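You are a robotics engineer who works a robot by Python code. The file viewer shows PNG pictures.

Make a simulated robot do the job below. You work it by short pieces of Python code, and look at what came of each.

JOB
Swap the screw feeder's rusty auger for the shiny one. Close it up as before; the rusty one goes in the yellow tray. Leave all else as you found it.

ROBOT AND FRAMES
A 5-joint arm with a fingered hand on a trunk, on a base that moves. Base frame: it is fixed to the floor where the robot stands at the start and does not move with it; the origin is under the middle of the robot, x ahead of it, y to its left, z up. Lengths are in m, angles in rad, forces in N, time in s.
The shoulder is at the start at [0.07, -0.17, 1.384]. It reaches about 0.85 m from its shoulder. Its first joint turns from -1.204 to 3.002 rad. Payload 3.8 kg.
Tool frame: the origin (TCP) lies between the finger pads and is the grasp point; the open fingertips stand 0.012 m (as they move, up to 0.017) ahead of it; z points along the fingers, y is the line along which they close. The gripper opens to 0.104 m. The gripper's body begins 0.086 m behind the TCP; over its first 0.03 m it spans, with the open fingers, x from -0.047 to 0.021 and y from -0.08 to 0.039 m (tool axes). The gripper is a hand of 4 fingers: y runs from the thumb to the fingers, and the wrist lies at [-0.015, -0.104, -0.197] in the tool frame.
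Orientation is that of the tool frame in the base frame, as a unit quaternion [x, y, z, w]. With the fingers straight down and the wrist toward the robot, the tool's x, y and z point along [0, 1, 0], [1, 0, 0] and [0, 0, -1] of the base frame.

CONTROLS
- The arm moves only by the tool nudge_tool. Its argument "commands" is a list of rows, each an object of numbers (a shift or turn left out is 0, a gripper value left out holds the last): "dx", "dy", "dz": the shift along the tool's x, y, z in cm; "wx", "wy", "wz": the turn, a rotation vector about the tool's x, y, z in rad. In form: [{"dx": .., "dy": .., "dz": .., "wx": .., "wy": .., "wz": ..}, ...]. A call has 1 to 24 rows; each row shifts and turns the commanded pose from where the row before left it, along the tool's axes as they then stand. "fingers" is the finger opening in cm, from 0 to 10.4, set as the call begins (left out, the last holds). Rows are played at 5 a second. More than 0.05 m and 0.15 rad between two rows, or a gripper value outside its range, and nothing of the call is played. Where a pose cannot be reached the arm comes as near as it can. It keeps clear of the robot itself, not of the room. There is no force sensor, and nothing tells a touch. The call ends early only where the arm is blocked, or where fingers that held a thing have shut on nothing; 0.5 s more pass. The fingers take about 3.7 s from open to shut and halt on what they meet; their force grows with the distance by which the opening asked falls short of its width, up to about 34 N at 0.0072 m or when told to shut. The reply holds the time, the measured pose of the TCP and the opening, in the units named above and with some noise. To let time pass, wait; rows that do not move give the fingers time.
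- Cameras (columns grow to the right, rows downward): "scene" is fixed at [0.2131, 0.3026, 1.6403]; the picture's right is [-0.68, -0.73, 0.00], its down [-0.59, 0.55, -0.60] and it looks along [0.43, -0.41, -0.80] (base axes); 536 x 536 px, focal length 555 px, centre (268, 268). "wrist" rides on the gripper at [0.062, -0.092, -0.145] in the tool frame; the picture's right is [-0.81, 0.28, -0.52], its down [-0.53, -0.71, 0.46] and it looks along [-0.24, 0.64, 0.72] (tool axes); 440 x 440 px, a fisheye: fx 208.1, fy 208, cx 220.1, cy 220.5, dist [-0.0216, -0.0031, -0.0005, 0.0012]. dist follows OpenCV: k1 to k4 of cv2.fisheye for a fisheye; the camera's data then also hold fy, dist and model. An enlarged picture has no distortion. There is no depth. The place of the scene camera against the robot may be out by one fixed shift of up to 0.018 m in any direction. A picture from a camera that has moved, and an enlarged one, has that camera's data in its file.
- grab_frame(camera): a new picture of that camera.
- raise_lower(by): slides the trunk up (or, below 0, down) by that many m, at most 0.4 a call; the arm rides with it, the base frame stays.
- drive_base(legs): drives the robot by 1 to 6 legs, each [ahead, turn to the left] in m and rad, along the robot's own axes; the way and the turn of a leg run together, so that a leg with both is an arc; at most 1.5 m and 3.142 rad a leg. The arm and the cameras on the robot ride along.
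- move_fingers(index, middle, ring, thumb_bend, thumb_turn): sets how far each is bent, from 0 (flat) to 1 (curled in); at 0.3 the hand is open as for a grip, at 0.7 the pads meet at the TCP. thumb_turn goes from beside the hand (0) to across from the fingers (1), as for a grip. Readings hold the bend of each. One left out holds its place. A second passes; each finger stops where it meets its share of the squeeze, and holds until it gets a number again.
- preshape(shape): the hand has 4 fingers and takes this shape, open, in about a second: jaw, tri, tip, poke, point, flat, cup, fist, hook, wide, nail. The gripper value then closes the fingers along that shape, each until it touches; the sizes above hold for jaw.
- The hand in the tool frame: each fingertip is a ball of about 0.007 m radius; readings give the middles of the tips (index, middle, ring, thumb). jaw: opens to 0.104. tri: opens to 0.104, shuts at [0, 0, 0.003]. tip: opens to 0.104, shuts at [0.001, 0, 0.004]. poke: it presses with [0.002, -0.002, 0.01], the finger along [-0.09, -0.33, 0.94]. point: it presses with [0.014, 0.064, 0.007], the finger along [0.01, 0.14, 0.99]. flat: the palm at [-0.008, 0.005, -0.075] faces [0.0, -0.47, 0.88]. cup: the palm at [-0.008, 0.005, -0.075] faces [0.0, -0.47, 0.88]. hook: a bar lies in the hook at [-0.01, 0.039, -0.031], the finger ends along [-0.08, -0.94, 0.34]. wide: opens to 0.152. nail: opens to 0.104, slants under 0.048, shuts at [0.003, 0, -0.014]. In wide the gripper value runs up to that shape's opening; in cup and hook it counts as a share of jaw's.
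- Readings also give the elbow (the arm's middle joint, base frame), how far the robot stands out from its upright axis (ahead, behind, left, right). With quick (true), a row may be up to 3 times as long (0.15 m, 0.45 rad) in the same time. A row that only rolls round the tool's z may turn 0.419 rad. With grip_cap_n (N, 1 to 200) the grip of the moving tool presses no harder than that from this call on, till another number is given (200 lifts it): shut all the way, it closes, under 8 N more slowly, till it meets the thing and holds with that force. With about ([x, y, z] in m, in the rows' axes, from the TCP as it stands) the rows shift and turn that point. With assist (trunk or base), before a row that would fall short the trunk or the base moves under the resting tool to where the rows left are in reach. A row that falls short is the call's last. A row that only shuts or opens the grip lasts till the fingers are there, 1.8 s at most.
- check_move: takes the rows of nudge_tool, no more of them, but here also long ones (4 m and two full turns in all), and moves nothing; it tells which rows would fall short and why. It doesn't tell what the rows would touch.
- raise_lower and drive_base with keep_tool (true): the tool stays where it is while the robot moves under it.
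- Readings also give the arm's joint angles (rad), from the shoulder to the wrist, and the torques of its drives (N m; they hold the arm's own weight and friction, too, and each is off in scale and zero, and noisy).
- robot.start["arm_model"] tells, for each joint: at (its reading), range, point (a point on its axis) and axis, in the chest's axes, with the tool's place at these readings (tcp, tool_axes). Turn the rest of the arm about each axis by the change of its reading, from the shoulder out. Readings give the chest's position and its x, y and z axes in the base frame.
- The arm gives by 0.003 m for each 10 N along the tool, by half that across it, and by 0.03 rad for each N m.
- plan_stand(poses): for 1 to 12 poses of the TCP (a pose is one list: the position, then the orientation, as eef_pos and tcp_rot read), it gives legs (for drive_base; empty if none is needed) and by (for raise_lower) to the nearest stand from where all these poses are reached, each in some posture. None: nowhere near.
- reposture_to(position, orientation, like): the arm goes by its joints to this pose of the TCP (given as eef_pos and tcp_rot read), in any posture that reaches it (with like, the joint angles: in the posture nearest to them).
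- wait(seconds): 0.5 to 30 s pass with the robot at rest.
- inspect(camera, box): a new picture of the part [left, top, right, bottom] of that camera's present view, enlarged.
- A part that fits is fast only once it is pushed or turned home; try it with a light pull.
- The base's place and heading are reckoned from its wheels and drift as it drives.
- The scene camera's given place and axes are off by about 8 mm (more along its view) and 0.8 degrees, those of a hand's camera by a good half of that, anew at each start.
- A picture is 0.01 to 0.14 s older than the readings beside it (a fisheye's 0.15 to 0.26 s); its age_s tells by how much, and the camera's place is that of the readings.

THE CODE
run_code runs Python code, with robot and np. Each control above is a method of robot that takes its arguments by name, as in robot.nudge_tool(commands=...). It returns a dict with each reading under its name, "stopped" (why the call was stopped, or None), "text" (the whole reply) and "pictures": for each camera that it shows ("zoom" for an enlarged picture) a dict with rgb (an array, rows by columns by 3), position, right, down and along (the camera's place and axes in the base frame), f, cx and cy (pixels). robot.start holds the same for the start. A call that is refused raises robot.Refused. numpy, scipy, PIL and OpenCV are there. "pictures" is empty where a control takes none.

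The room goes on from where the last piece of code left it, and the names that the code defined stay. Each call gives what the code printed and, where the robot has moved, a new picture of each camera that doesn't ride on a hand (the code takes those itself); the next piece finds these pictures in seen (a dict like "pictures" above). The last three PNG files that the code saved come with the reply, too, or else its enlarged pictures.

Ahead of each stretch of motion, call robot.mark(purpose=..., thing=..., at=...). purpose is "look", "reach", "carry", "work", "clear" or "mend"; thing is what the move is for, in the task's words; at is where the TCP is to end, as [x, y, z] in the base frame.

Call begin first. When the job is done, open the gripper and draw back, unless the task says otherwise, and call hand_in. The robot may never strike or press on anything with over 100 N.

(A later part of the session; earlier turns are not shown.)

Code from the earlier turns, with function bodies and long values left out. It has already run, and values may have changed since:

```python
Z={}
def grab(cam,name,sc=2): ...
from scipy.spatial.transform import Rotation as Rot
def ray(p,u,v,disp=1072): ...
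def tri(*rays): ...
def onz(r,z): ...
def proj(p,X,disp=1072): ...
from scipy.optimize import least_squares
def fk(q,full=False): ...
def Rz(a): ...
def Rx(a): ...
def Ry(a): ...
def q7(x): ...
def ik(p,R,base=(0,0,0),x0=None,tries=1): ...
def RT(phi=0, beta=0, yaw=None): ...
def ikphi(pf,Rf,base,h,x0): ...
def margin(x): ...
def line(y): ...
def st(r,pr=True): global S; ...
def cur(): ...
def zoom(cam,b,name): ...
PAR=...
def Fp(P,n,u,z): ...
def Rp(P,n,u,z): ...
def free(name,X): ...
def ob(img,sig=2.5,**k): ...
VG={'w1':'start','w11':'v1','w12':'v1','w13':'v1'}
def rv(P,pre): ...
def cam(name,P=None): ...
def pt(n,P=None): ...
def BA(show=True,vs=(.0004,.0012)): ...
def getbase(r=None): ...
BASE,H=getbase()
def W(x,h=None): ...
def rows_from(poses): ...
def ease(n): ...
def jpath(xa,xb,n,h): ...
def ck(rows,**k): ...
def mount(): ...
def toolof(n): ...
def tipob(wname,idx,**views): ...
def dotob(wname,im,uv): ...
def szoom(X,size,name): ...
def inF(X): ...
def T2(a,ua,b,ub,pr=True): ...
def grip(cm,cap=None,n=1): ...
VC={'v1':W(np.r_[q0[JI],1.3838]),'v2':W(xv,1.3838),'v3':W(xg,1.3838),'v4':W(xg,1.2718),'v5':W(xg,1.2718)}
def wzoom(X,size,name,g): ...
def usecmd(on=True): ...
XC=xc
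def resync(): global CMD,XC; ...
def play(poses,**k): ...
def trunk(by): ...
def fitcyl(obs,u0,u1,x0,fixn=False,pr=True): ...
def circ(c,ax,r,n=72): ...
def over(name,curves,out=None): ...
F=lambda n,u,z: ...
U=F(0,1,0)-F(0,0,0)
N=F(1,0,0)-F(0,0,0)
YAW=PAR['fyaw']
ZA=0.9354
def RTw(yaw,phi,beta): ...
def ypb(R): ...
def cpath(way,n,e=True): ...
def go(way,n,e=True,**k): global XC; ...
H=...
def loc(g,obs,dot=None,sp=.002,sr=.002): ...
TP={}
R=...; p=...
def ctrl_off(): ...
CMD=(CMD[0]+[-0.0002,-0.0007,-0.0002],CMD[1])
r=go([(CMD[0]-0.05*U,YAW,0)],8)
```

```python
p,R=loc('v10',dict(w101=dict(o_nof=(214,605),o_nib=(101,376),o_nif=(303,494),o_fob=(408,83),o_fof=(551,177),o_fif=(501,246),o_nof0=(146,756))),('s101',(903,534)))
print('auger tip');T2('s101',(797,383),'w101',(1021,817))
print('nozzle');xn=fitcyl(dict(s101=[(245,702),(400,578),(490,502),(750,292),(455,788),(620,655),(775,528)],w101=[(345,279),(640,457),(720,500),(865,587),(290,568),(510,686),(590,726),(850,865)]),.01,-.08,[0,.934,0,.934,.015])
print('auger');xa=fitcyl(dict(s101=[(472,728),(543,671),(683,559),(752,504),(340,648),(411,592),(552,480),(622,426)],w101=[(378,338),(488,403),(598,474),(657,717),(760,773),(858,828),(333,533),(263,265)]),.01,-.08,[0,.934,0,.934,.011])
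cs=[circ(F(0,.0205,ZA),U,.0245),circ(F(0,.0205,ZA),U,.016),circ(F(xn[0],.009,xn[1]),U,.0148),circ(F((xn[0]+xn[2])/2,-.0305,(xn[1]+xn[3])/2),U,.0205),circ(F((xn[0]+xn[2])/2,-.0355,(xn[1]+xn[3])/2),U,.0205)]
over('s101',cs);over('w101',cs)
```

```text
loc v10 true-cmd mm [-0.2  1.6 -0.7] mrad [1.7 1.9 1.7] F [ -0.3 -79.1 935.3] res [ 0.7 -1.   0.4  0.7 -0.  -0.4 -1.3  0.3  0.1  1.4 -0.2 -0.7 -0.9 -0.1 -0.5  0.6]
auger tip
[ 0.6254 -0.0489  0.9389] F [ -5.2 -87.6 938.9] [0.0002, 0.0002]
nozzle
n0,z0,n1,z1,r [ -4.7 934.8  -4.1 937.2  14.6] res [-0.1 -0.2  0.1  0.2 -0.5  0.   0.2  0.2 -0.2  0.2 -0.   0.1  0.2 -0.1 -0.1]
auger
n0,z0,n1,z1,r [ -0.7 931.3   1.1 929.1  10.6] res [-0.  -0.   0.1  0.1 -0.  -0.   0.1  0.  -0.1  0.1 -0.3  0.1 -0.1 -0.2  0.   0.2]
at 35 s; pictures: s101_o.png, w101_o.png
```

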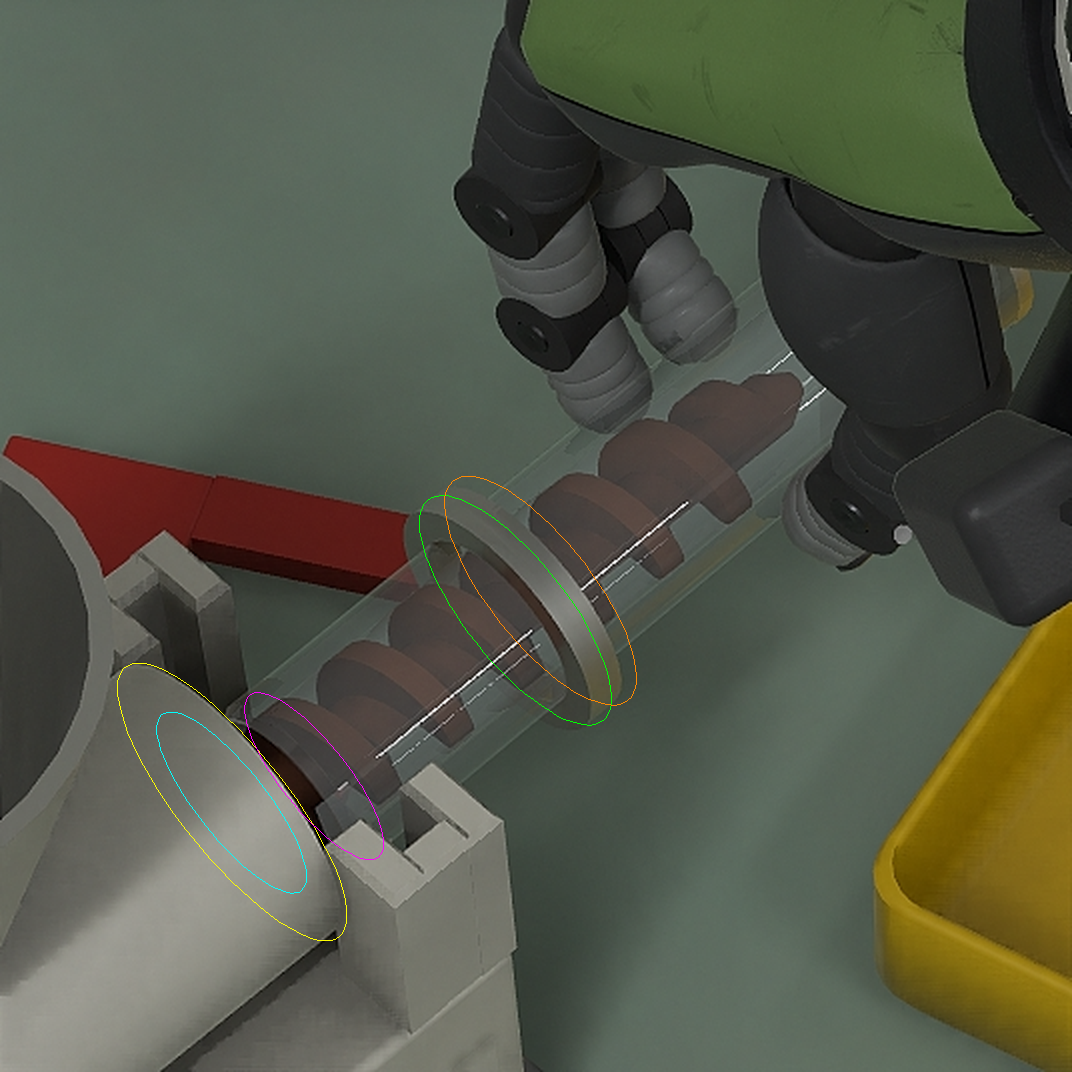

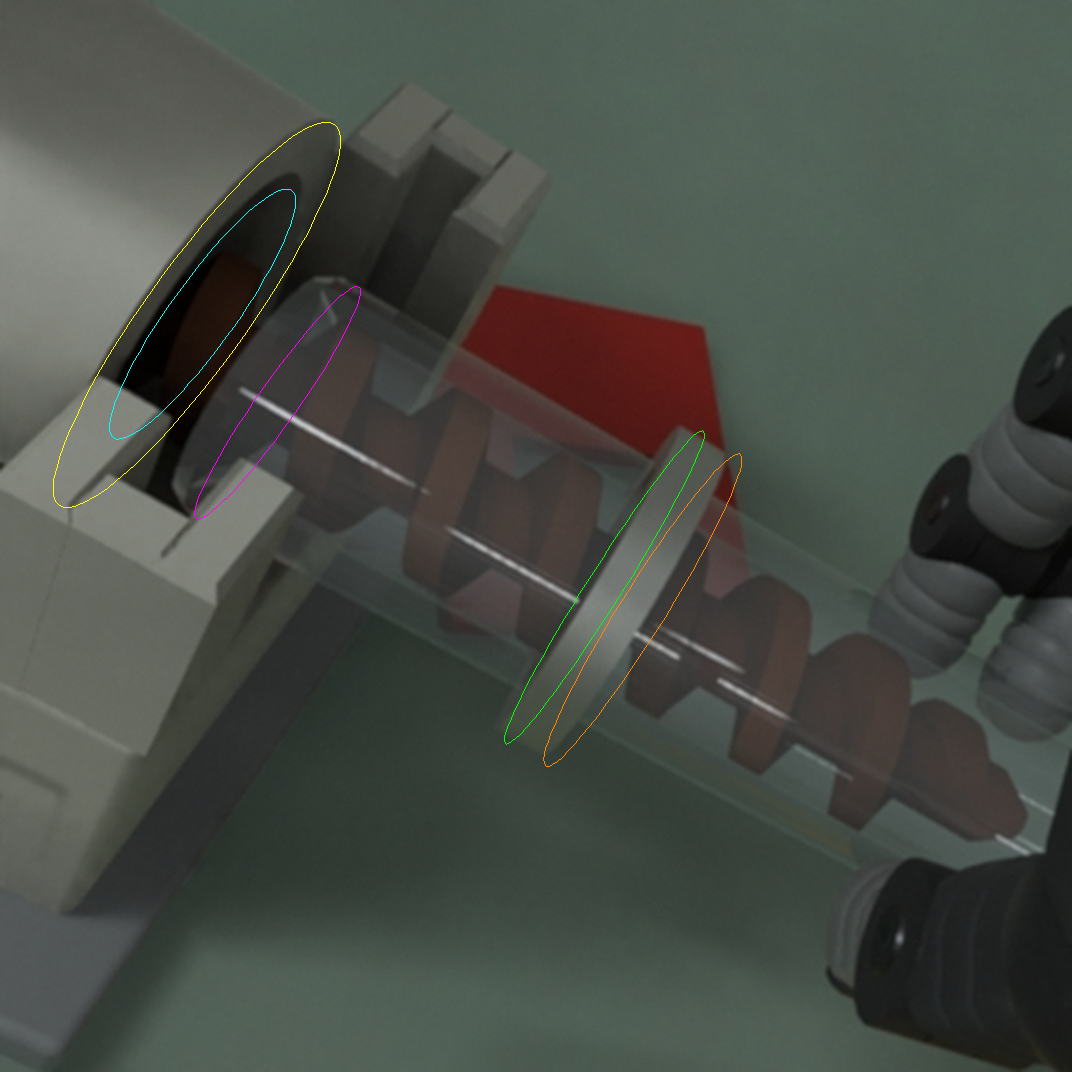

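```python
def curve_res(im,C,pts):
    uv=proj(cam(im),C);pts=np.array(pts,float);a=uv[:-1];d=uv[1:]-a
    t=np.clip(((pts[:,None]-a)*d).sum(2)/((d*d).sum(1)+1e-12),0,1);q=a+t[...,None]*d
    D=np.linalg.norm(pts[:,None]-q,axis=2);j=D.argmin(1);i=np.arange(len(pts))
    e=pts-q[i,j];return D[i,j]*np.sign(d[j,0]*e[:,1]-d[j,1]*e[:,0])
def sil_res(im,c,ax,r,pts):
    out=[];p=cam(im)
    for uv in pts:
        o,d=ray(p,*uv);m=np.cross(ax,d);out.append((abs((o-c)@m)/np.linalg.norm(m)-r)*p['f']*1072/p['rgb'].shape[0]/np.linalg.norm(c-o))
    return np.array(out)
def axdir(yaw,pit): return np.array([-np.sin(yaw)*np.cos(pit),np.cos(yaw)*np.cos(pit),np.sin(pit)])
def fitrev(c0,yaw0,pit0,dims,obs,freed=(),pr=True):
    """body of revolution. obs: (img,kind,s,r,pts); kind c circle, s silhouette, p point on the axis"""
    def f(x):
        D=dict(dims);D.update(zip(freed,x[5:]));ax=axdir(x[3],x[4]);r=[]
        for im,k,s,rr,pts in obs:
            s=D.get(s,s);rr=D.get(rr,rr);c=x[:3]+s*ax
            r.append(curve_res(im,circ(c,ax,rr,120),pts) if k=='c' else sil_res(im,c,ax,rr,pts) if k=='s' else (proj(cam(im),c)[0]-pts[0]))
        return np.concatenate(r)
    s=least_squares(f,np.r_[c0,yaw0,pit0,[dims[k] for k in freed]],x_scale=.001,loss='soft_l1',f_scale=2)
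    sd=np.sqrt(np.diag(np.linalg.pinv(s.jac.T@s.jac)))*2
    if pr: print('F',(inF(s.x[:3])*1e3).round(1),'yaw-f,pitch mrad',round((s.x[3]-PAR['fyaw'])*1e3,1),round(s.x[4]*1e3,1),dict(zip(freed,(s.x[5:]*1e3).round(1).tolist())),'sd',(sd*1e3).round(1),'\n res',s.fun.round(0))
    return s.x[:3],axdir(s.x[3],s.x[4]),dict(zip(freed,s.x[5:]))
ND=dict(rf=.0205,tf=-.005,rt=.0147,se=.040)
c,ax,d=fitrev(F(0,-.028,ZA),YAW,0,ND,[
 ('w101','c',0,'rf',[(680,426),(499,727),(578,600),(625,515),(535,675)]),('w101','c','tf','rf',[(726,452),(548,756),(633,637),(690,540),(585,712)]),
 ('s101','c','tf','rf',[(460,487),(520,517),(580,590),(621,675)]),('s101','c',0,'rf',[(405,535),(415,512),(590,695),(580,727),(550,724)]),
 ('w101','c','se','rt',[(340,277),(186,508),(240,389)]),('s101','c','se','rt',[(228,712)]),
 ('s101','s',0,'rt',[(245,702),(400,578),(750,292),(455,788),(620,655),(775,528)]),('w101','s',0,'rt',[(345,279),(640,457),(720,500),(865,587),(290,568),(510,686),(590,726),(850,865)])],('rf','tf','rt','se'))
ND.update(d)
print('housing');fitrev(F(0,.0205,ZA),YAW,0,dict(R=.0245,r=.017),[('w101','c',0,'R',[(325,120),(280,140),(230,192),(170,272),(120,345)]),('w101','c',0,'r',[(295,173),(303,200),(250,203),(200,262),(150,330)]),
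 ('s101','c',0,'R',[(140,665),(200,693),(260,752),(310,822),(337,900)]),('w74','c',0,'R',[(530,215),(440,262),(330,380),(250,490),(203,600)]),('w42','c',0,'R',[(483,340),(455,440),(410,550),(350,655)])],('R','r'));
print('tray');TR=[T2('s5',a,'w20',np.array(b)*1072/880) for a,b in [((552,953),(413,735)),((960,245),(630,729)),((555,84),(627,630))]]
print([onz(ray(cam('s5'),*a),0.879) for a in [(103,735),(552,953),(960,245),(555,84)]])
```

```text
F [ -2.9 -28.4 933.9] yaw-f,pitch mrad -6.9 -42.4 {'rf': 20.0, 'tf': -6.4, 'rt': 14.8, 'se': 39.3} sd [0.3 0.2 0.4 5.6 8.2 0.2 0.2 0.1 0.3] 
 res [ 2.  2. -2. -6.  1.  1. -0.  0.  1.  1. -1.  2. -3. -3.  1.  1. -0. -3. -0. -3. -0.  1.  0. -5. -5. -1. -1.  1.  2.  2. -2.  1. -0.  2.  2. -1. -1.]
housing
F [  0.2  20.4 937.8] yaw-f,pitch mrad 7.2 -9.2 {'R': 22.9, 'r': 16.0} sd [ 0.2  0.3  0.5  8.9 13.2  0.4  0.4] 
 res [ 2. -1.  1.  4.  1. -0. -3.  3.  4. -0. -2. -1. -1. -1. -2. -1. -6.  0. -2. -7. -3. -0.  1. -2.]
tray
[ 0.468  -0.049   0.8885] F [-162.5  -83.   888.5] [0.0027, 0.0027]
[ 0.535  -0.2723  0.889 ] F [-102.2 -308.2  889. ] [0.0002, 0.0002]
[ 0.6468 -0.2469  0.8783] F [  10.3 -286.2  878.3] [0.0004, 0.0004]
[array([ 0.5811, -0.0241,  0.879 ]), array([ 0.4711, -0.0565,  0.879 ]), array([ 0.5395, -0.2801,  0.879 ]), array([ 0.6468, -0.2464,  0.879 ])]
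at 35 s; pictures: none, as the robot has not moved
```

```python
T2('s101',(830,515),'w101',(888,935))
r=go([(CMD[0]+0.003*N+[0,0,-0.006],YAW+0.005,0.05)],3);print(r['fingertips'])
wzoom(F(0,-0.03,.935),130,'w111','v11');szoom(F(0,-0.04,.94),100,'s111')
```

```text
[ 0.6185 -0.0484  0.9125] F [-12.  -87.  912.5] [0.0001, 0.0001]
phi [0.094, 0.059, 0.032]
t 35.8 stop None p [0.6336, -0.0426, 0.9293] q [0.694, 0.719, 0.03, -0.007] gap 0.0232 
  j [-0.934, 2.149, 0.0, 1.581, 0.0, -0.084, 2.309] tq [10.94, 7.19, 0.16, -2.71, -0.15, -0.72, 0.19] 
  base [0.0149, 0.3129, 0.198] chest [0.0187, 0.313, 1.2552] bend [0.61, 0.62, 1.0, 0.6, 1.0]
  err mm [ 0.5 -0.9 -0.7] mrad [ 1.8 -1.2 -0.6]
[[0.0089, 0.0173, 0.004], [-0.009, 0.0184, 0.0031], [-0.0262, -0.0044, -0.0644], [0.001, -0.0207, 0.0031]]
at 36 s; pictures: scene, w111.png, s111.png
```

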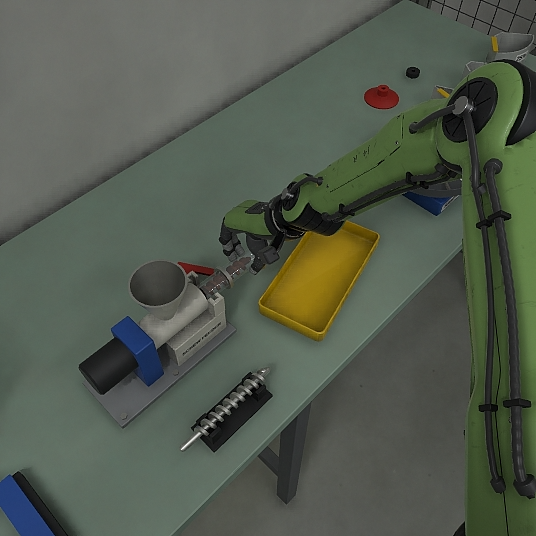

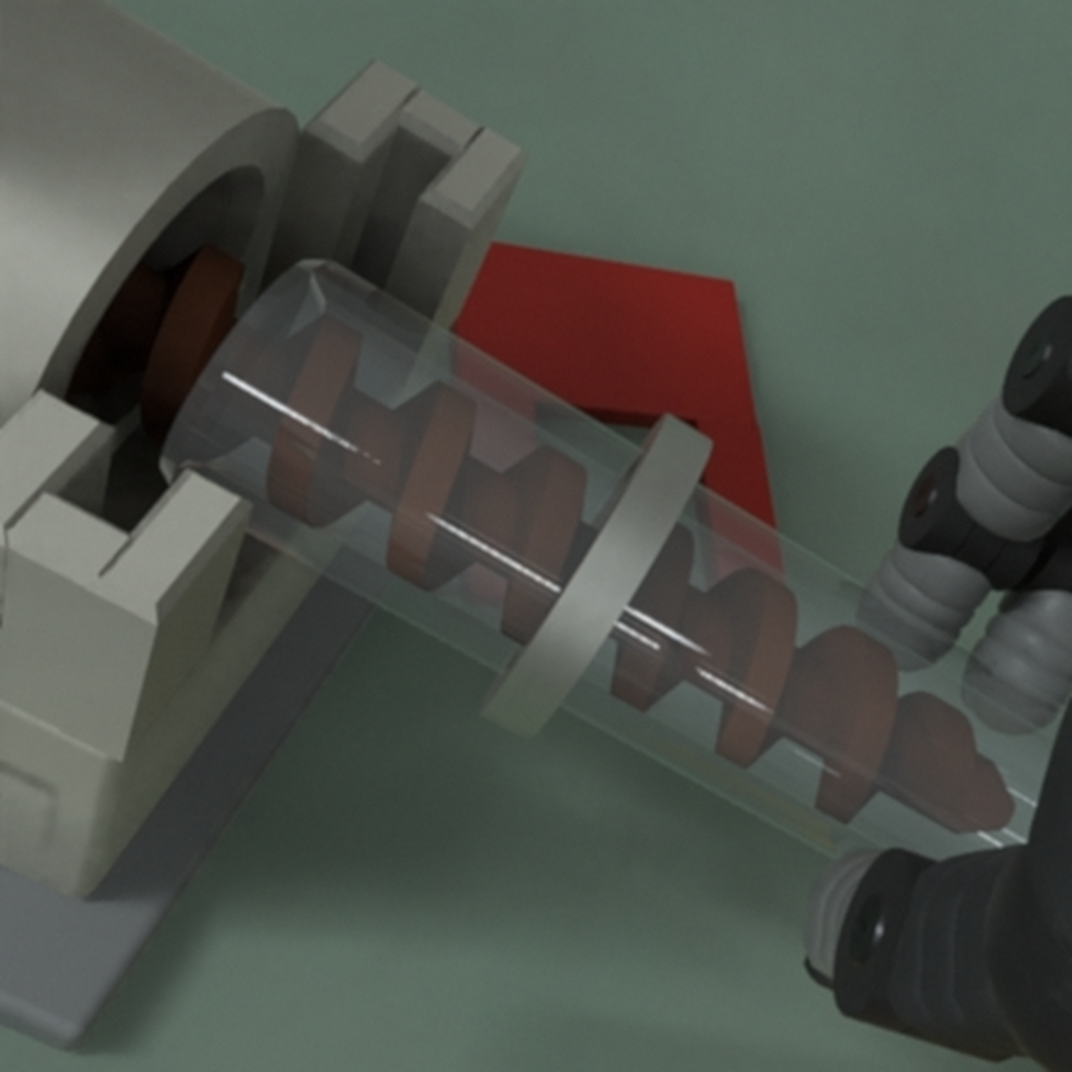

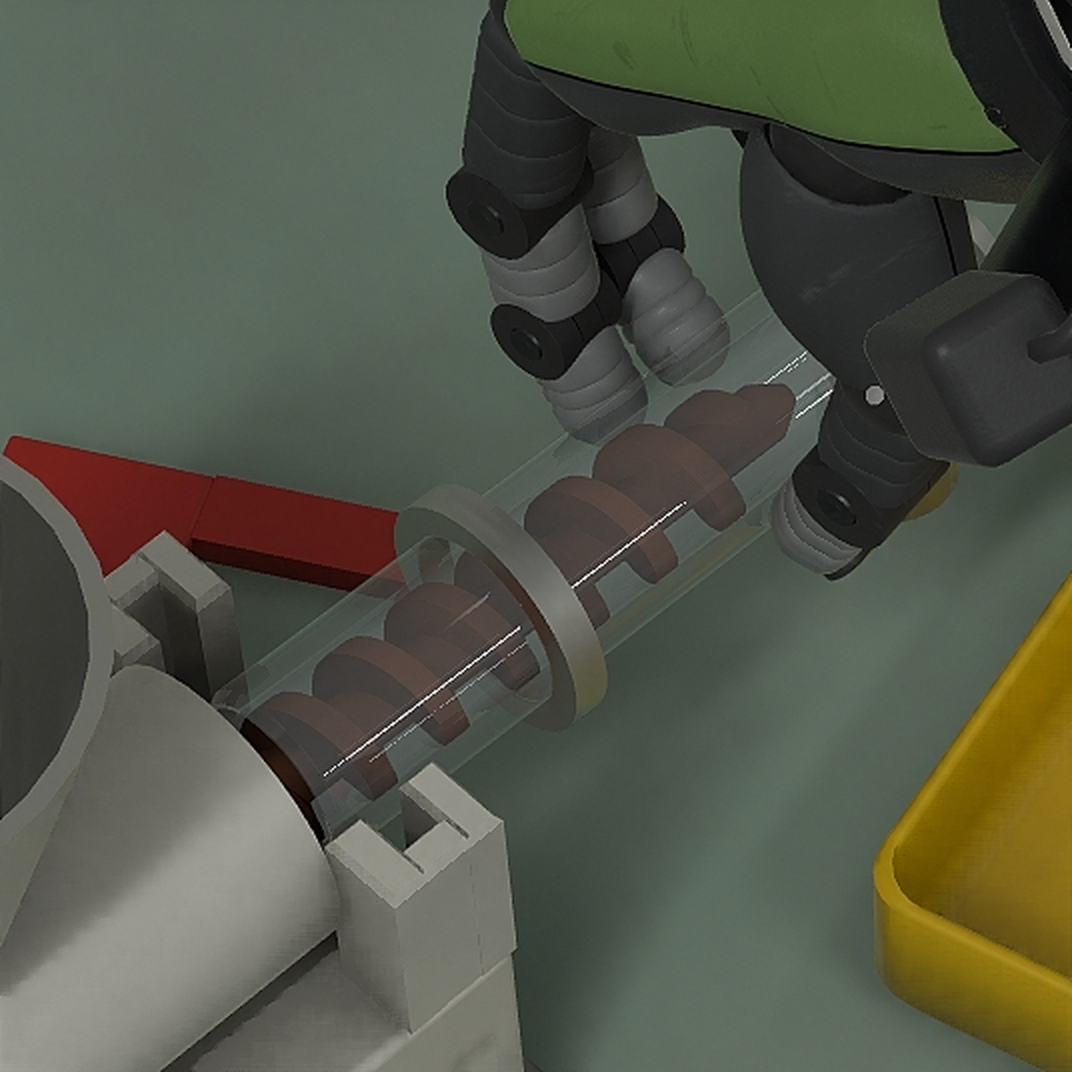

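```python
c10,ax10=c,ax
p,R=loc('v11',dict(w111=dict(o_nof=(156,622),o_nib=(40,390),o_nif=(252,503),o_fob=(375,59),o_fof=(526,155),o_fif=(470,228),o_nof0=(123,761))),('s111',(875,395)))
c,ax,d=fitrev(F(0,-.028,ZA),YAW,0,ND,[
 ('w111','c',0,'rf',[(667,413),(481,714),(562,592)]),('w111','c','tf','rf',[(713,441),(530,738),(620,614)]),
 ('s111','c','tf','rf',[(448,484),(573,587),(607,670)]),('s111','c',0,'rf',[(394,535),(403,511),(577,695),(565,730),(540,726)]),
 ('w111','c','se','rt',[(325,260),(223,374)]),('s111','c','se','rt',[(213,700)]),
 ('s111','s',0,'rt',[(240,678),(390,567),(755,294),(455,775),(608,652),(765,527)]),('w111','s',0,'rt',[(330,261),(635,446),(705,487),(858,582),(300,562),(500,676),(570,712),(830,855)])])
for g,(cc,aa) in dict(v10=(c10,ax10),v11=(c,ax)).items():
    p,R=TP[g];a=R.T@aa;q=R.T@(cc-p);print(g,'in tool: flange',q,'axis',a,'at x=0',q-a*q[0]/a[0])
print('auger tip');T2('s111',(786,398),'w111',(1006,812))
print(onz(ray(cam('s111'),786,398),.930),inF(onz(ray(cam('s111'),786,398),.930)),inF(onz(ray(cam('w111'),1006,812),.930)))
```

```text
loc v11 true-cmd mm [-0.5  1.  -0.1] mrad [ 3.3 -1.6  0.3] F [  2.3 -79.7 929.9] res [-0.2 -0.7  1.6 -0.2 -0.6 -0.7 -0.8  1.1  0.2  0.6 -0.2 -0.1 -0.9 -1.1 -1.7 -0. ]
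F [  0.5 -28.8 930.6] yaw-f,pitch mrad -8.0 17.3 {} sd [0.2 0.1 0.4 6.2 9.6] 
 res [ 3.  4.  2.  1. -1. -0. -1. -2. -3.  0.  0. -1. -0. -3. -2. -1.  3. -0. -1. -1.  3. -1. -4.  0. -0.  1. -1.  2.  4.  2.  0.]
v10 in tool: flange [ 0.0507 -0.0027  0.0012] axis [0.999  0.0035 0.0448] at x=0 [ 0.     -0.0029 -0.0011]
v11 in tool: flange [ 0.0509 -0.0015  0.002 ] axis [0.9992 0.0138 0.0363] at x=0 [ 0.     -0.0022  0.0001]
auger tip
[ 0.634  -0.0539  0.9233] F [  3.3 -92.9 923.3] [0.0005, 0.0005]
[ 0.6296 -0.0501  0.93  ] [-0.001 -0.089  0.93 ] [-0.0004 -0.0903  0.93  ]
at 36 s; pictures: none, as the robot has not moved
```

```python
r=go([(CMD[0]-0.014*U+[0,0,-0.0018],YAW+0.005,0.055)],4);print(r['fingertips'])
wzoom(F(0,-0.04,.935),130,'w121','v12');szoom(F(0,-0.04,.94),100,'s121')
```

```text
phi [0.029, 0.024, 0.018, 0.015]
t 37.3 stop None p [0.6342, -0.0562, 0.9274] q [0.693, 0.72, 0.025, -0.014] gap 0.0229 
  j [-0.944, 2.136, 0.0, 1.529, 0.0, -0.026, 2.3] tq [11.15, 6.56, 0.39, -2.96, -0.1, -0.46, 0.08] 
  base [0.0149, 0.3129, 0.198] chest [0.0188, 0.3132, 1.2552] bend [0.61, 0.62, 1.0, 0.6, 1.0]
  err mm [ 0.7 -0.5 -0.8] mrad [-0.1 -2.   2.5]
[[0.0089, 0.0173, 0.004], [-0.0084, 0.0182, 0.005], [-0.0262, -0.0044, -0.0644], [-0.0006, -0.0213, 0.0021]]
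at 37 s; pictures: scene, w121.png, s121.png
```

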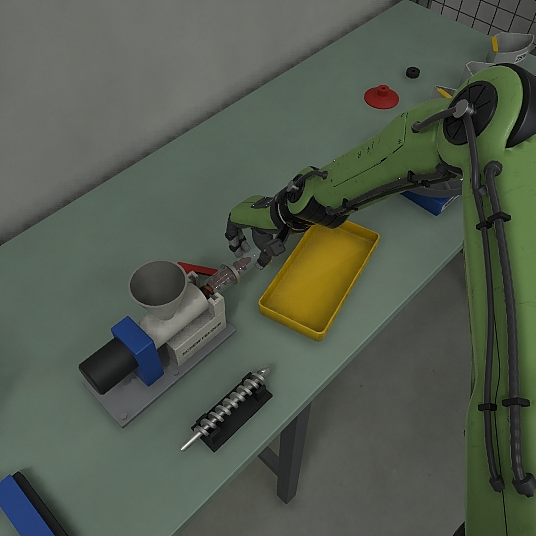

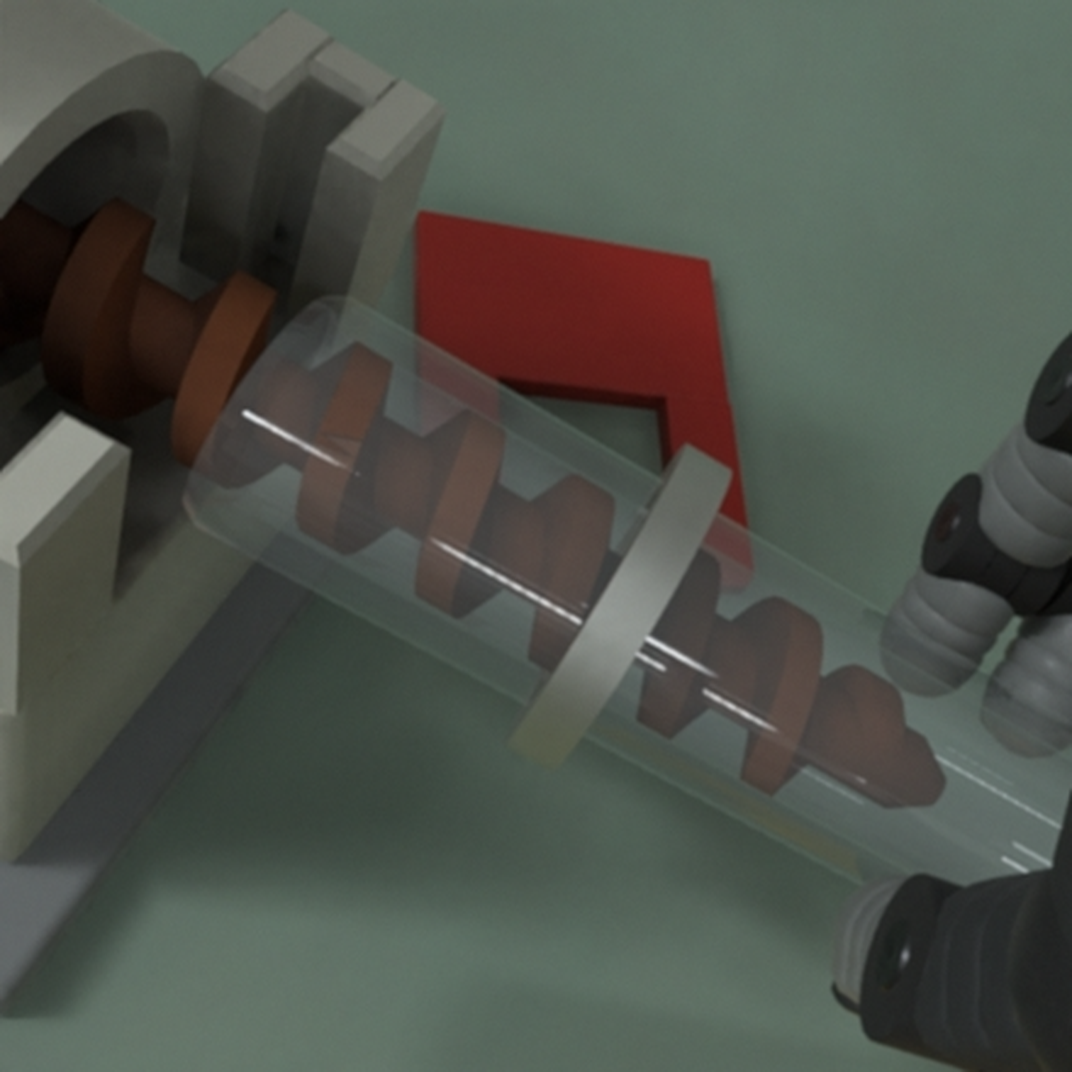

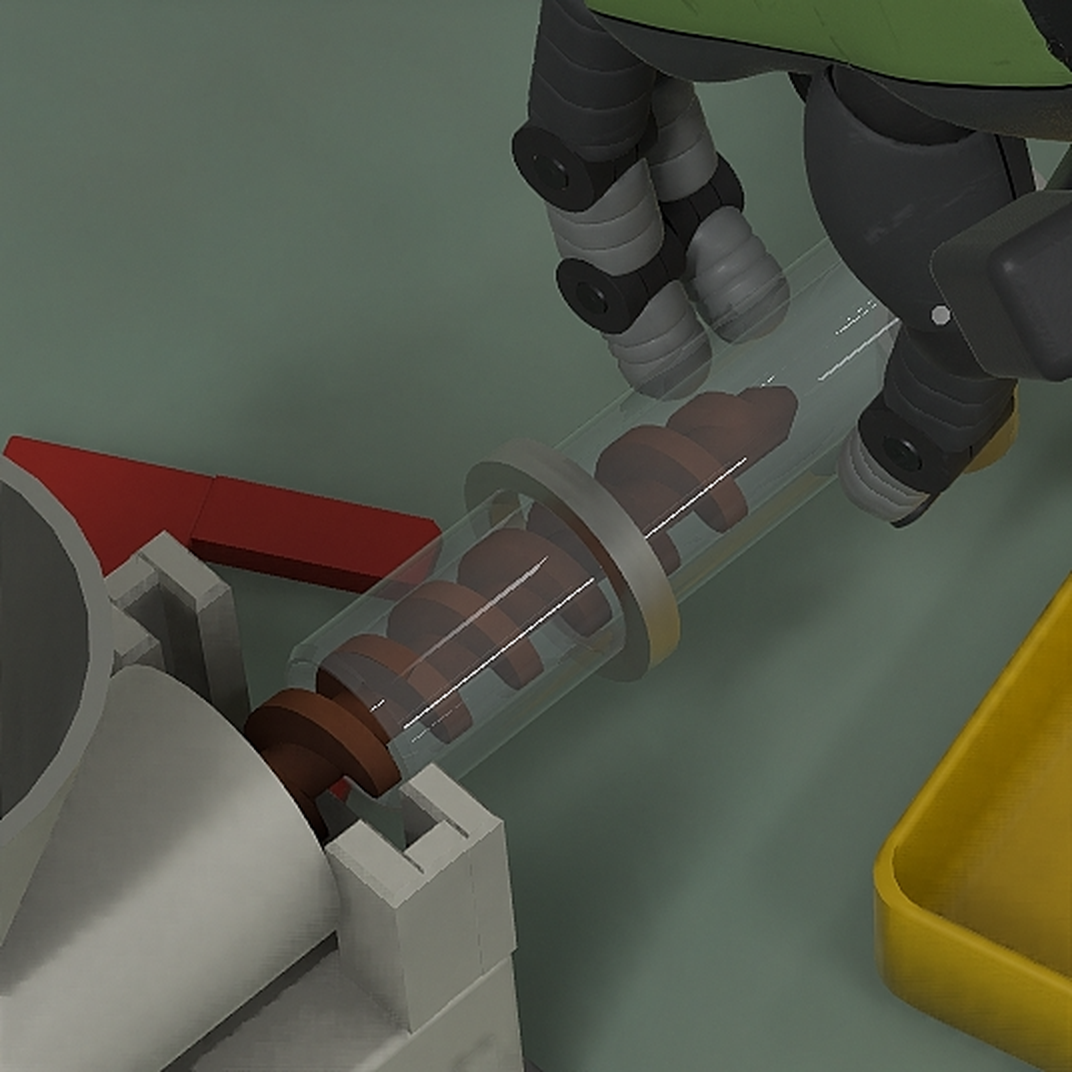

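```python
robot.mark(purpose='work',thing='clear nozzle of the screw feeder',at=list(CMD[0]-0.10*U+[0,0,-0.015]))
r=go([(CMD[0]-0.05*U+[0,0,-0.004],YAW+0.005,0.075)],8);print(r['fingertips'])
wzoom(F(0,-0.05,.935),150,'w131','v13');szoom(F(0,-0.04,.94),100,'s131')
```

```text
phi [0.01, 0.001, -0.012, -0.029, -0.052, -0.078, -0.104, -0.124]
t 39.2 stop None p [0.6333, -0.1055, 0.9237] q [0.693, 0.718, -0.017, -0.069] gap 0.0228 
  j [-1.054, 2.166, 0.0, 1.243, 0.0, 0.302, 2.351] tq [11.19, 6.49, 0.52, -4.07, -0.12, -0.36, 0.17] 
  base [0.0149, 0.3129, 0.198] chest [0.019, 0.3132, 1.2552] bend [0.61, 0.62, 1.0, 0.6, 1.0]
  err mm [-1.7  0.2 -0.5] mrad [ 1.2 -3.4  4.7]
[[0.0089, 0.0173, 0.004], [-0.0084, 0.0182, 0.005], [-0.0262, -0.0044, -0.0644], [-0.0006, -0.0213, 0.0021]]
at 39 s; pictures: scene, w131.png, s131.png
```

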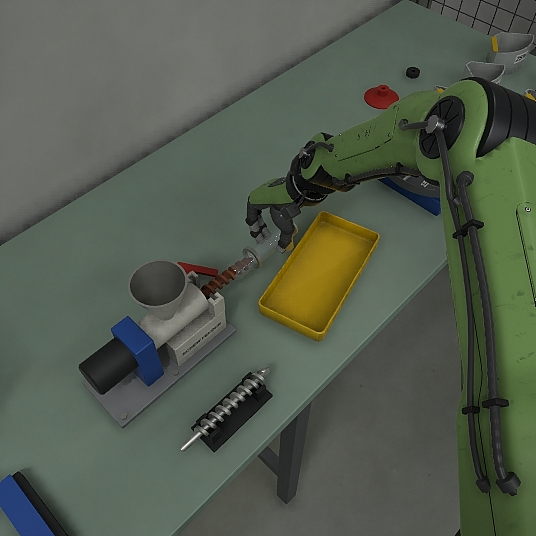

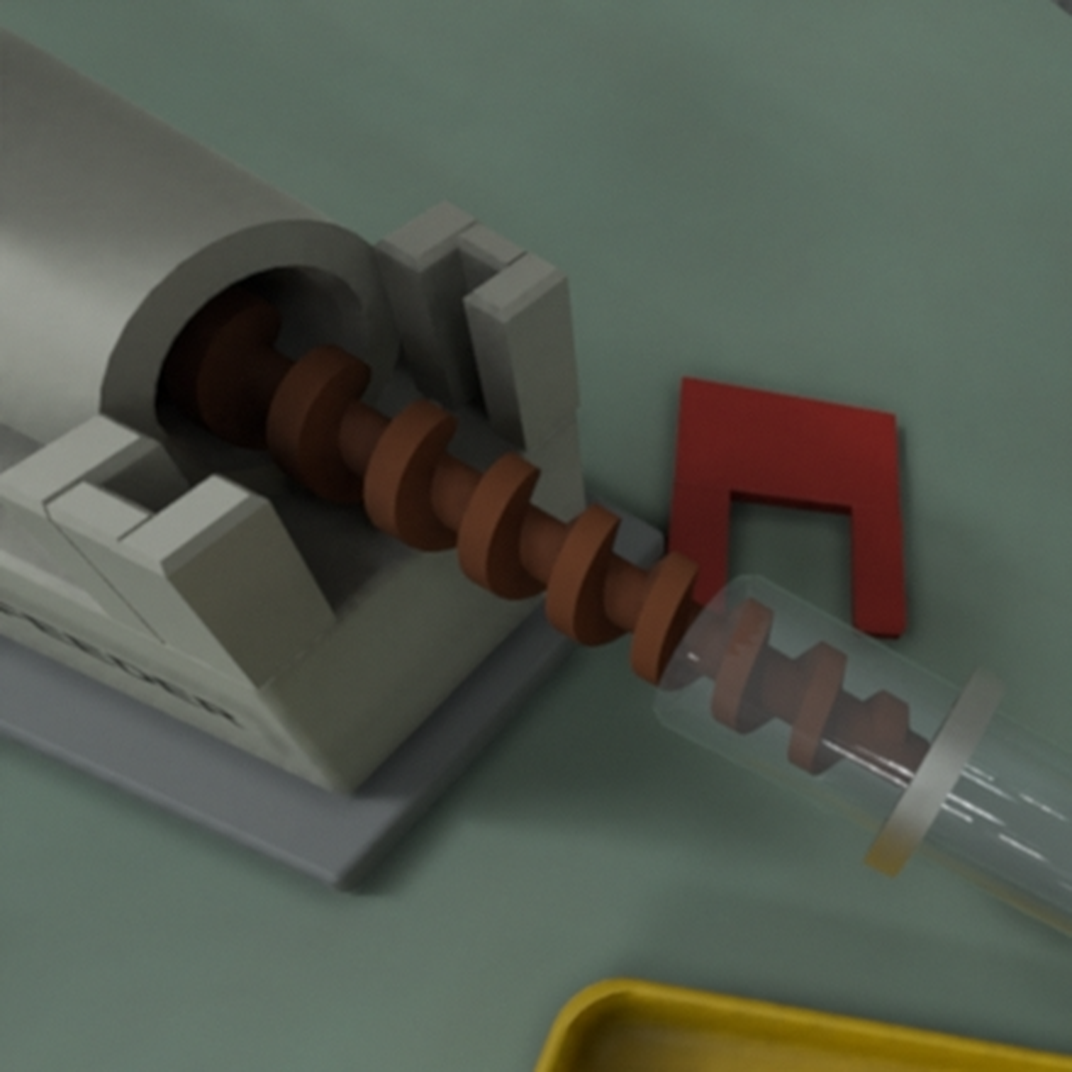

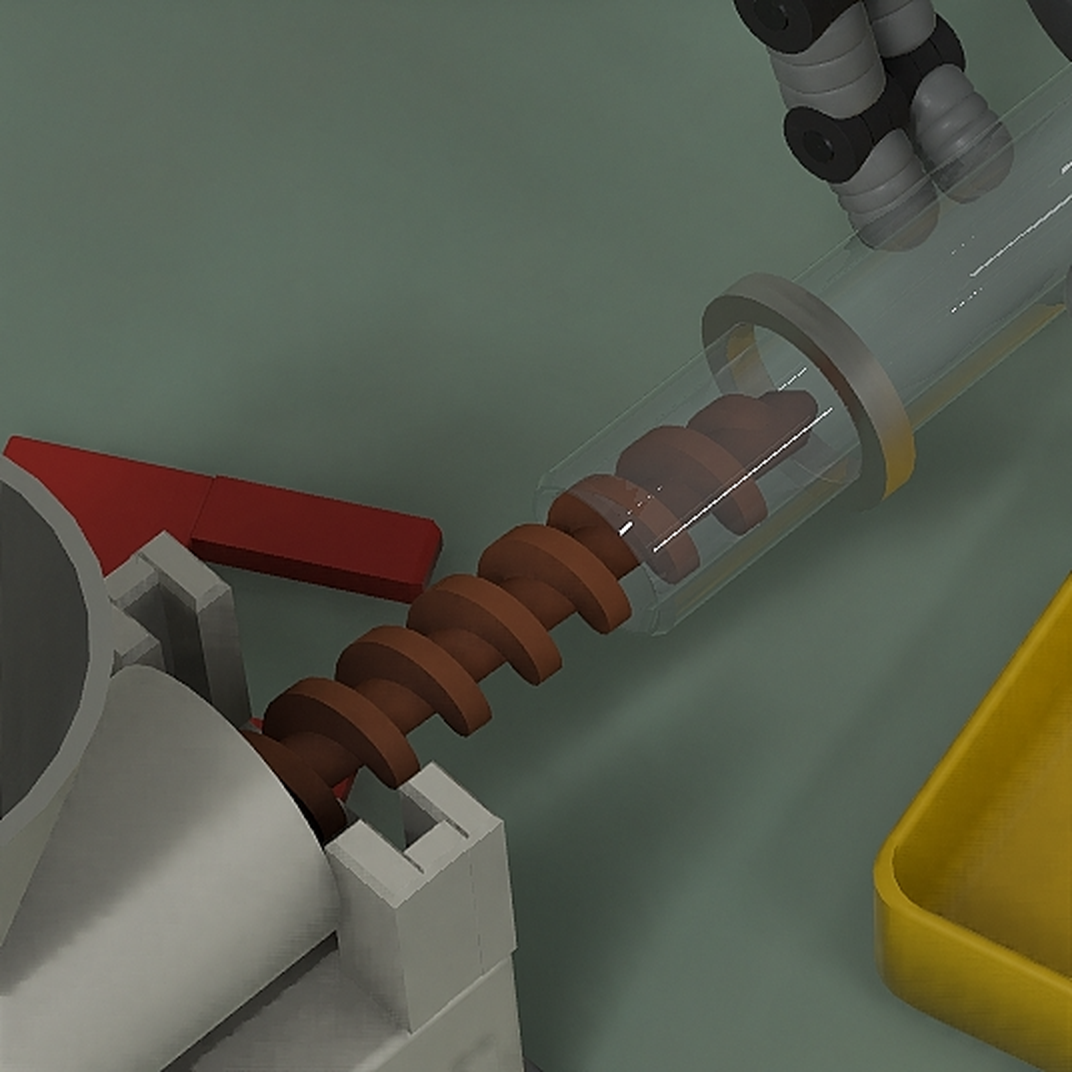

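```python
p,R=loc('v13',dict(w131=dict(o_nof=(165,575),o_nib=(101,414),o_nif=(268,503),o_fob=(447,201),o_fof=(567,279),o_fif=(503,322),pl_nf=(340,880))))
c,ax,d=fitrev(F(0,-.092,.926),YAW,0,ND,[
 ('w131','c',0,'rf',[(978,669),(864,858),(912,777)]),('w131','c','tf','rf',[(1006,683),(892,877),(945,797)]),
 ('s131','c','tf','rf',[(760,272),(830,315),(885,378),(915,460)]),('s131','c',0,'rf',[(701,325),(712,299),(800,340),(886,480),(872,511)]),
 ('w131','c','se','rt',[(757,574),(690,654),(662,726)]),('s131','c','se','rt',[(543,474),(655,550),(663,633)]),
 ('s131','s',0,'rt',[(560,460),(700,349),(800,273),(1070,62),(680,620),(850,487),(915,436),(1065,312)]),('w131','s',0,'rt',[(770,579),(965,687),(680,737),(865,836),(930,868),(1070,940)])])
print('housing');fitrev(F(0,.0205,ZA),YAW,0,dict(R=.0245,r=.017),[('w101','c',0,'R',[(325,120),(280,140),(230,192),(170,272),(120,345)]),('w101','c',0,'r',[(295,173),(303,200),(250,203),(200,262),(150,330)]),
 ('w131','c',0,'R',[(300,219),(200,252),(125,325),(100,400),(375,246)]),('w131','c',0,'r',[(295,265),(220,290),(155,390),(355,290),(175,340)]),
 ('s101','c',0,'R',[(140,665),(200,693),(260,752),(310,822),(337,900)]),('w74','c',0,'R',[(530,215),(440,262),(330,380),(250,490),(203,600)]),('w42','c',0,'R',[(483,340),(455,440),(410,550),(350,655)])],('R','r'));
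print('spout',c-0.080*ax+R@Rx(0)@np.array([0,-0.005,0.036]))
for du,be in ((0,0.075),(-.028,0.075),(-.028,0.0),(-.055,0.0)):
    print(du,be,[(ph,round(float(ik(CMD[0]+du*U,RT(ph,be),BASE,XC)[0][5]),4)) for ph in (-0.1,0,0.1,0.2,0.3,0.4)])
szoom(CMD[0]+[0,0,-0.02],100,'s132');grab('wrist','w130');
```

```text
loc v13 true-cmd mm [-0.4  4.4  0.5] mrad [ 0.1 -3.5  3. ] F [   2.5 -140.3  924.7] res [ 0.1  2.2  1.1  1.4 -0.9  0.1 -1.  -0.6 -0.7 -2.5 -0.2 -0.4  1.3 -1.7]
F [ -1.3 -89.7 927.7] yaw-f,pitch mrad -3.9 -9.0 {} sd [ 0.3  0.2  0.5  7.  12.7] 
 res [ 2.  1.  0.  2.  2. -3. -0. -4. -1.  0. -1.  0. -4.  2.  1. -0.  6. -1.  1.  9. -1.  1.  3.  1.  2. -0.  2.  3.  0.  1.  4.  2.  3.  1. -0.]
housing
F [ -0.   20.4 936.6] yaw-f,pitch mrad 3.5 -7.8 {'R': 23.9, 'r': 17.1} sd [ 0.2  0.2  0.4  7.4 11.2  0.3  0.3] 
 res [ 1. -1.  1.  5.  4.  0. -1.  2.  5.  2. -0.  1. -1. -1. -1.  0. -1. -1. -1.  1. -3. -0. -1. -2. -7.  1. -6. -1. -1. -1. -3. -0.  1. -3.]
spout [ 0.622  -0.1284  0.8934]
0 0.075 [(-0.1, 1.2545), (0, 1.244), (0.1, 1.2326), (0.2, 1.2222), (0.3, 1.215), (0.4, 1.2149)]
-0.028 0.075 [(-0.1, 1.2433), (0, 1.2355), (0.1, 1.2267), (0.2, 1.2188), (0.3, 1.2139), (0.4, 1.2156)]
-0.028 0.0 [(-0.1, 1.2629), (0, 1.2513), (0.1, 1.2388), (0.2, 1.2273), (0.3, 1.2192), (0.4, 1.2187)]
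-0.055 0.0 [(-0.1, 1.2494), (0, 1.2407), (0.1, 1.2309), (0.2, 1.2218), (0.3, 1.2159), (0.4, 1.2169)]
at 39 s; pictures: s132.png, w130.png
```

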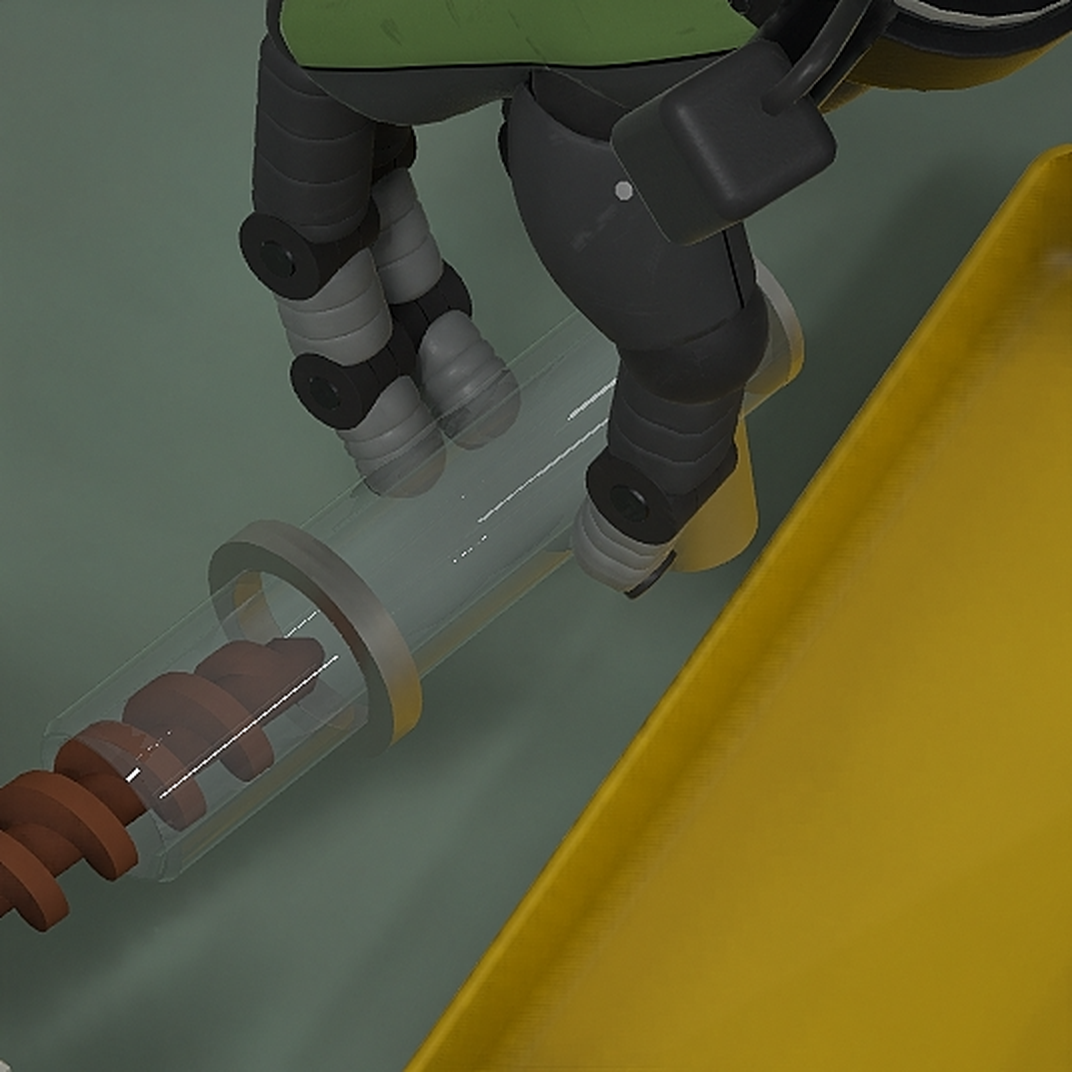

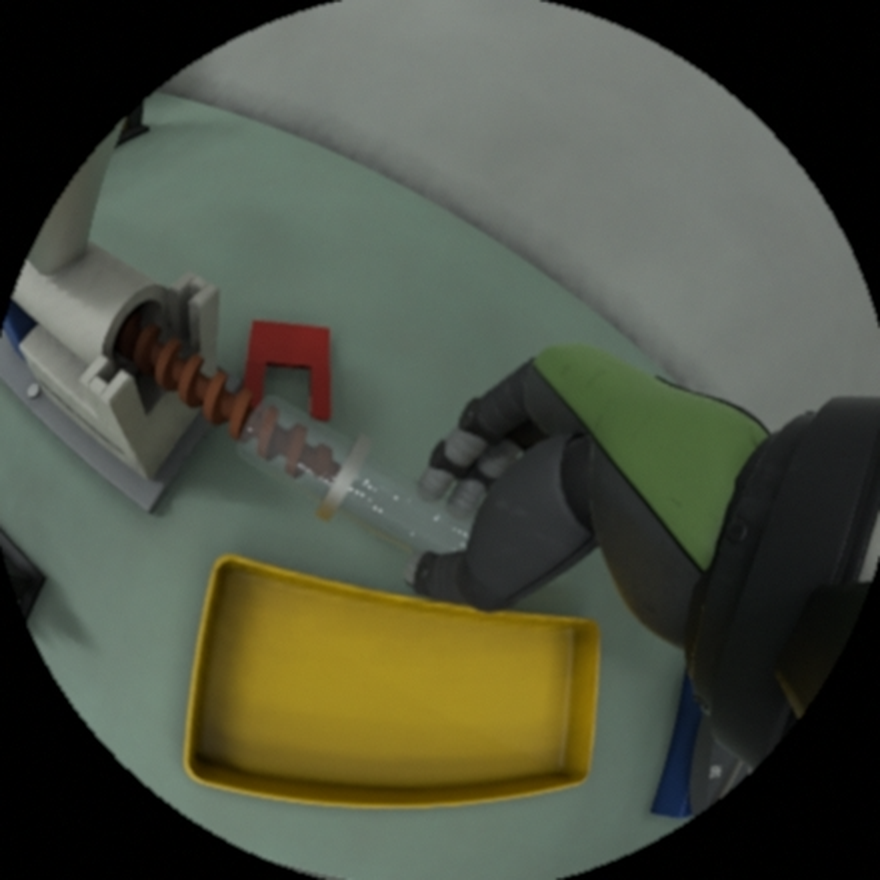

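```python
p,R=loc('v13',dict(w131=dict(o_nof=(165,575),o_nib=(101,414),o_nif=(268,503),o_fob=(447,201),o_fof=(567,279),o_fif=(503,322),pl_nf=(340,880))),('s132',(624,190)))
r=st(robot.wait(seconds=0.5))
wzoom(F(0,-0.05,.935),150,'w141','v14');szoom(CMD[0]+[0,0,-0.02],100,'s142')
print([ (Z[n]['cx'],Z[n]['cy'],Z[n]['f'],Z[n]['age_s']) for n in ('w131','w141','s132','s142')],toolof('w141')[0],CMD[0])
```

```text
loc v13 true-cmd mm [-1.2  3.4  1.4] mrad [ 3.5 -7.9  1.7] F [   1.6 -141.3  925.6] res [ 0.7  0.7  2.   0.9 -0.7 -1.  -1.5  0.1 -1.7 -2.2 -0.9 -0.4  1.1 -2.5 -2.1 -0.7]
t 39.7 stop None p [0.6333, -0.1056, 0.9236] q [0.693, 0.717, -0.017, -0.069] gap 0.0228 
  j [-1.056, 2.166, 0.0, 1.244, 0.0, 0.3, 2.351] tq [11.55, 5.94, 0.21, -4.02, -0.16, -0.5, 0.12] 
  base [0.0149, 0.3129, 0.198] chest [0.0189, 0.3131, 1.2552] bend [0.61, 0.62, 1.0, 0.6, 1.0]
[(475.7, 280.8, 388.6, 0.238), (475.7, 280.8, 388.6, 0.247), (241.2, 375.2, 2975.5, 0.113), (241.2, 375.2, 2975.5, 0.123)] [ 0.6357 -0.1048  0.9244] [ 0.635  -0.1057  0.9242]
at 40 s; pictures: scene, w141.png, s142.png
```

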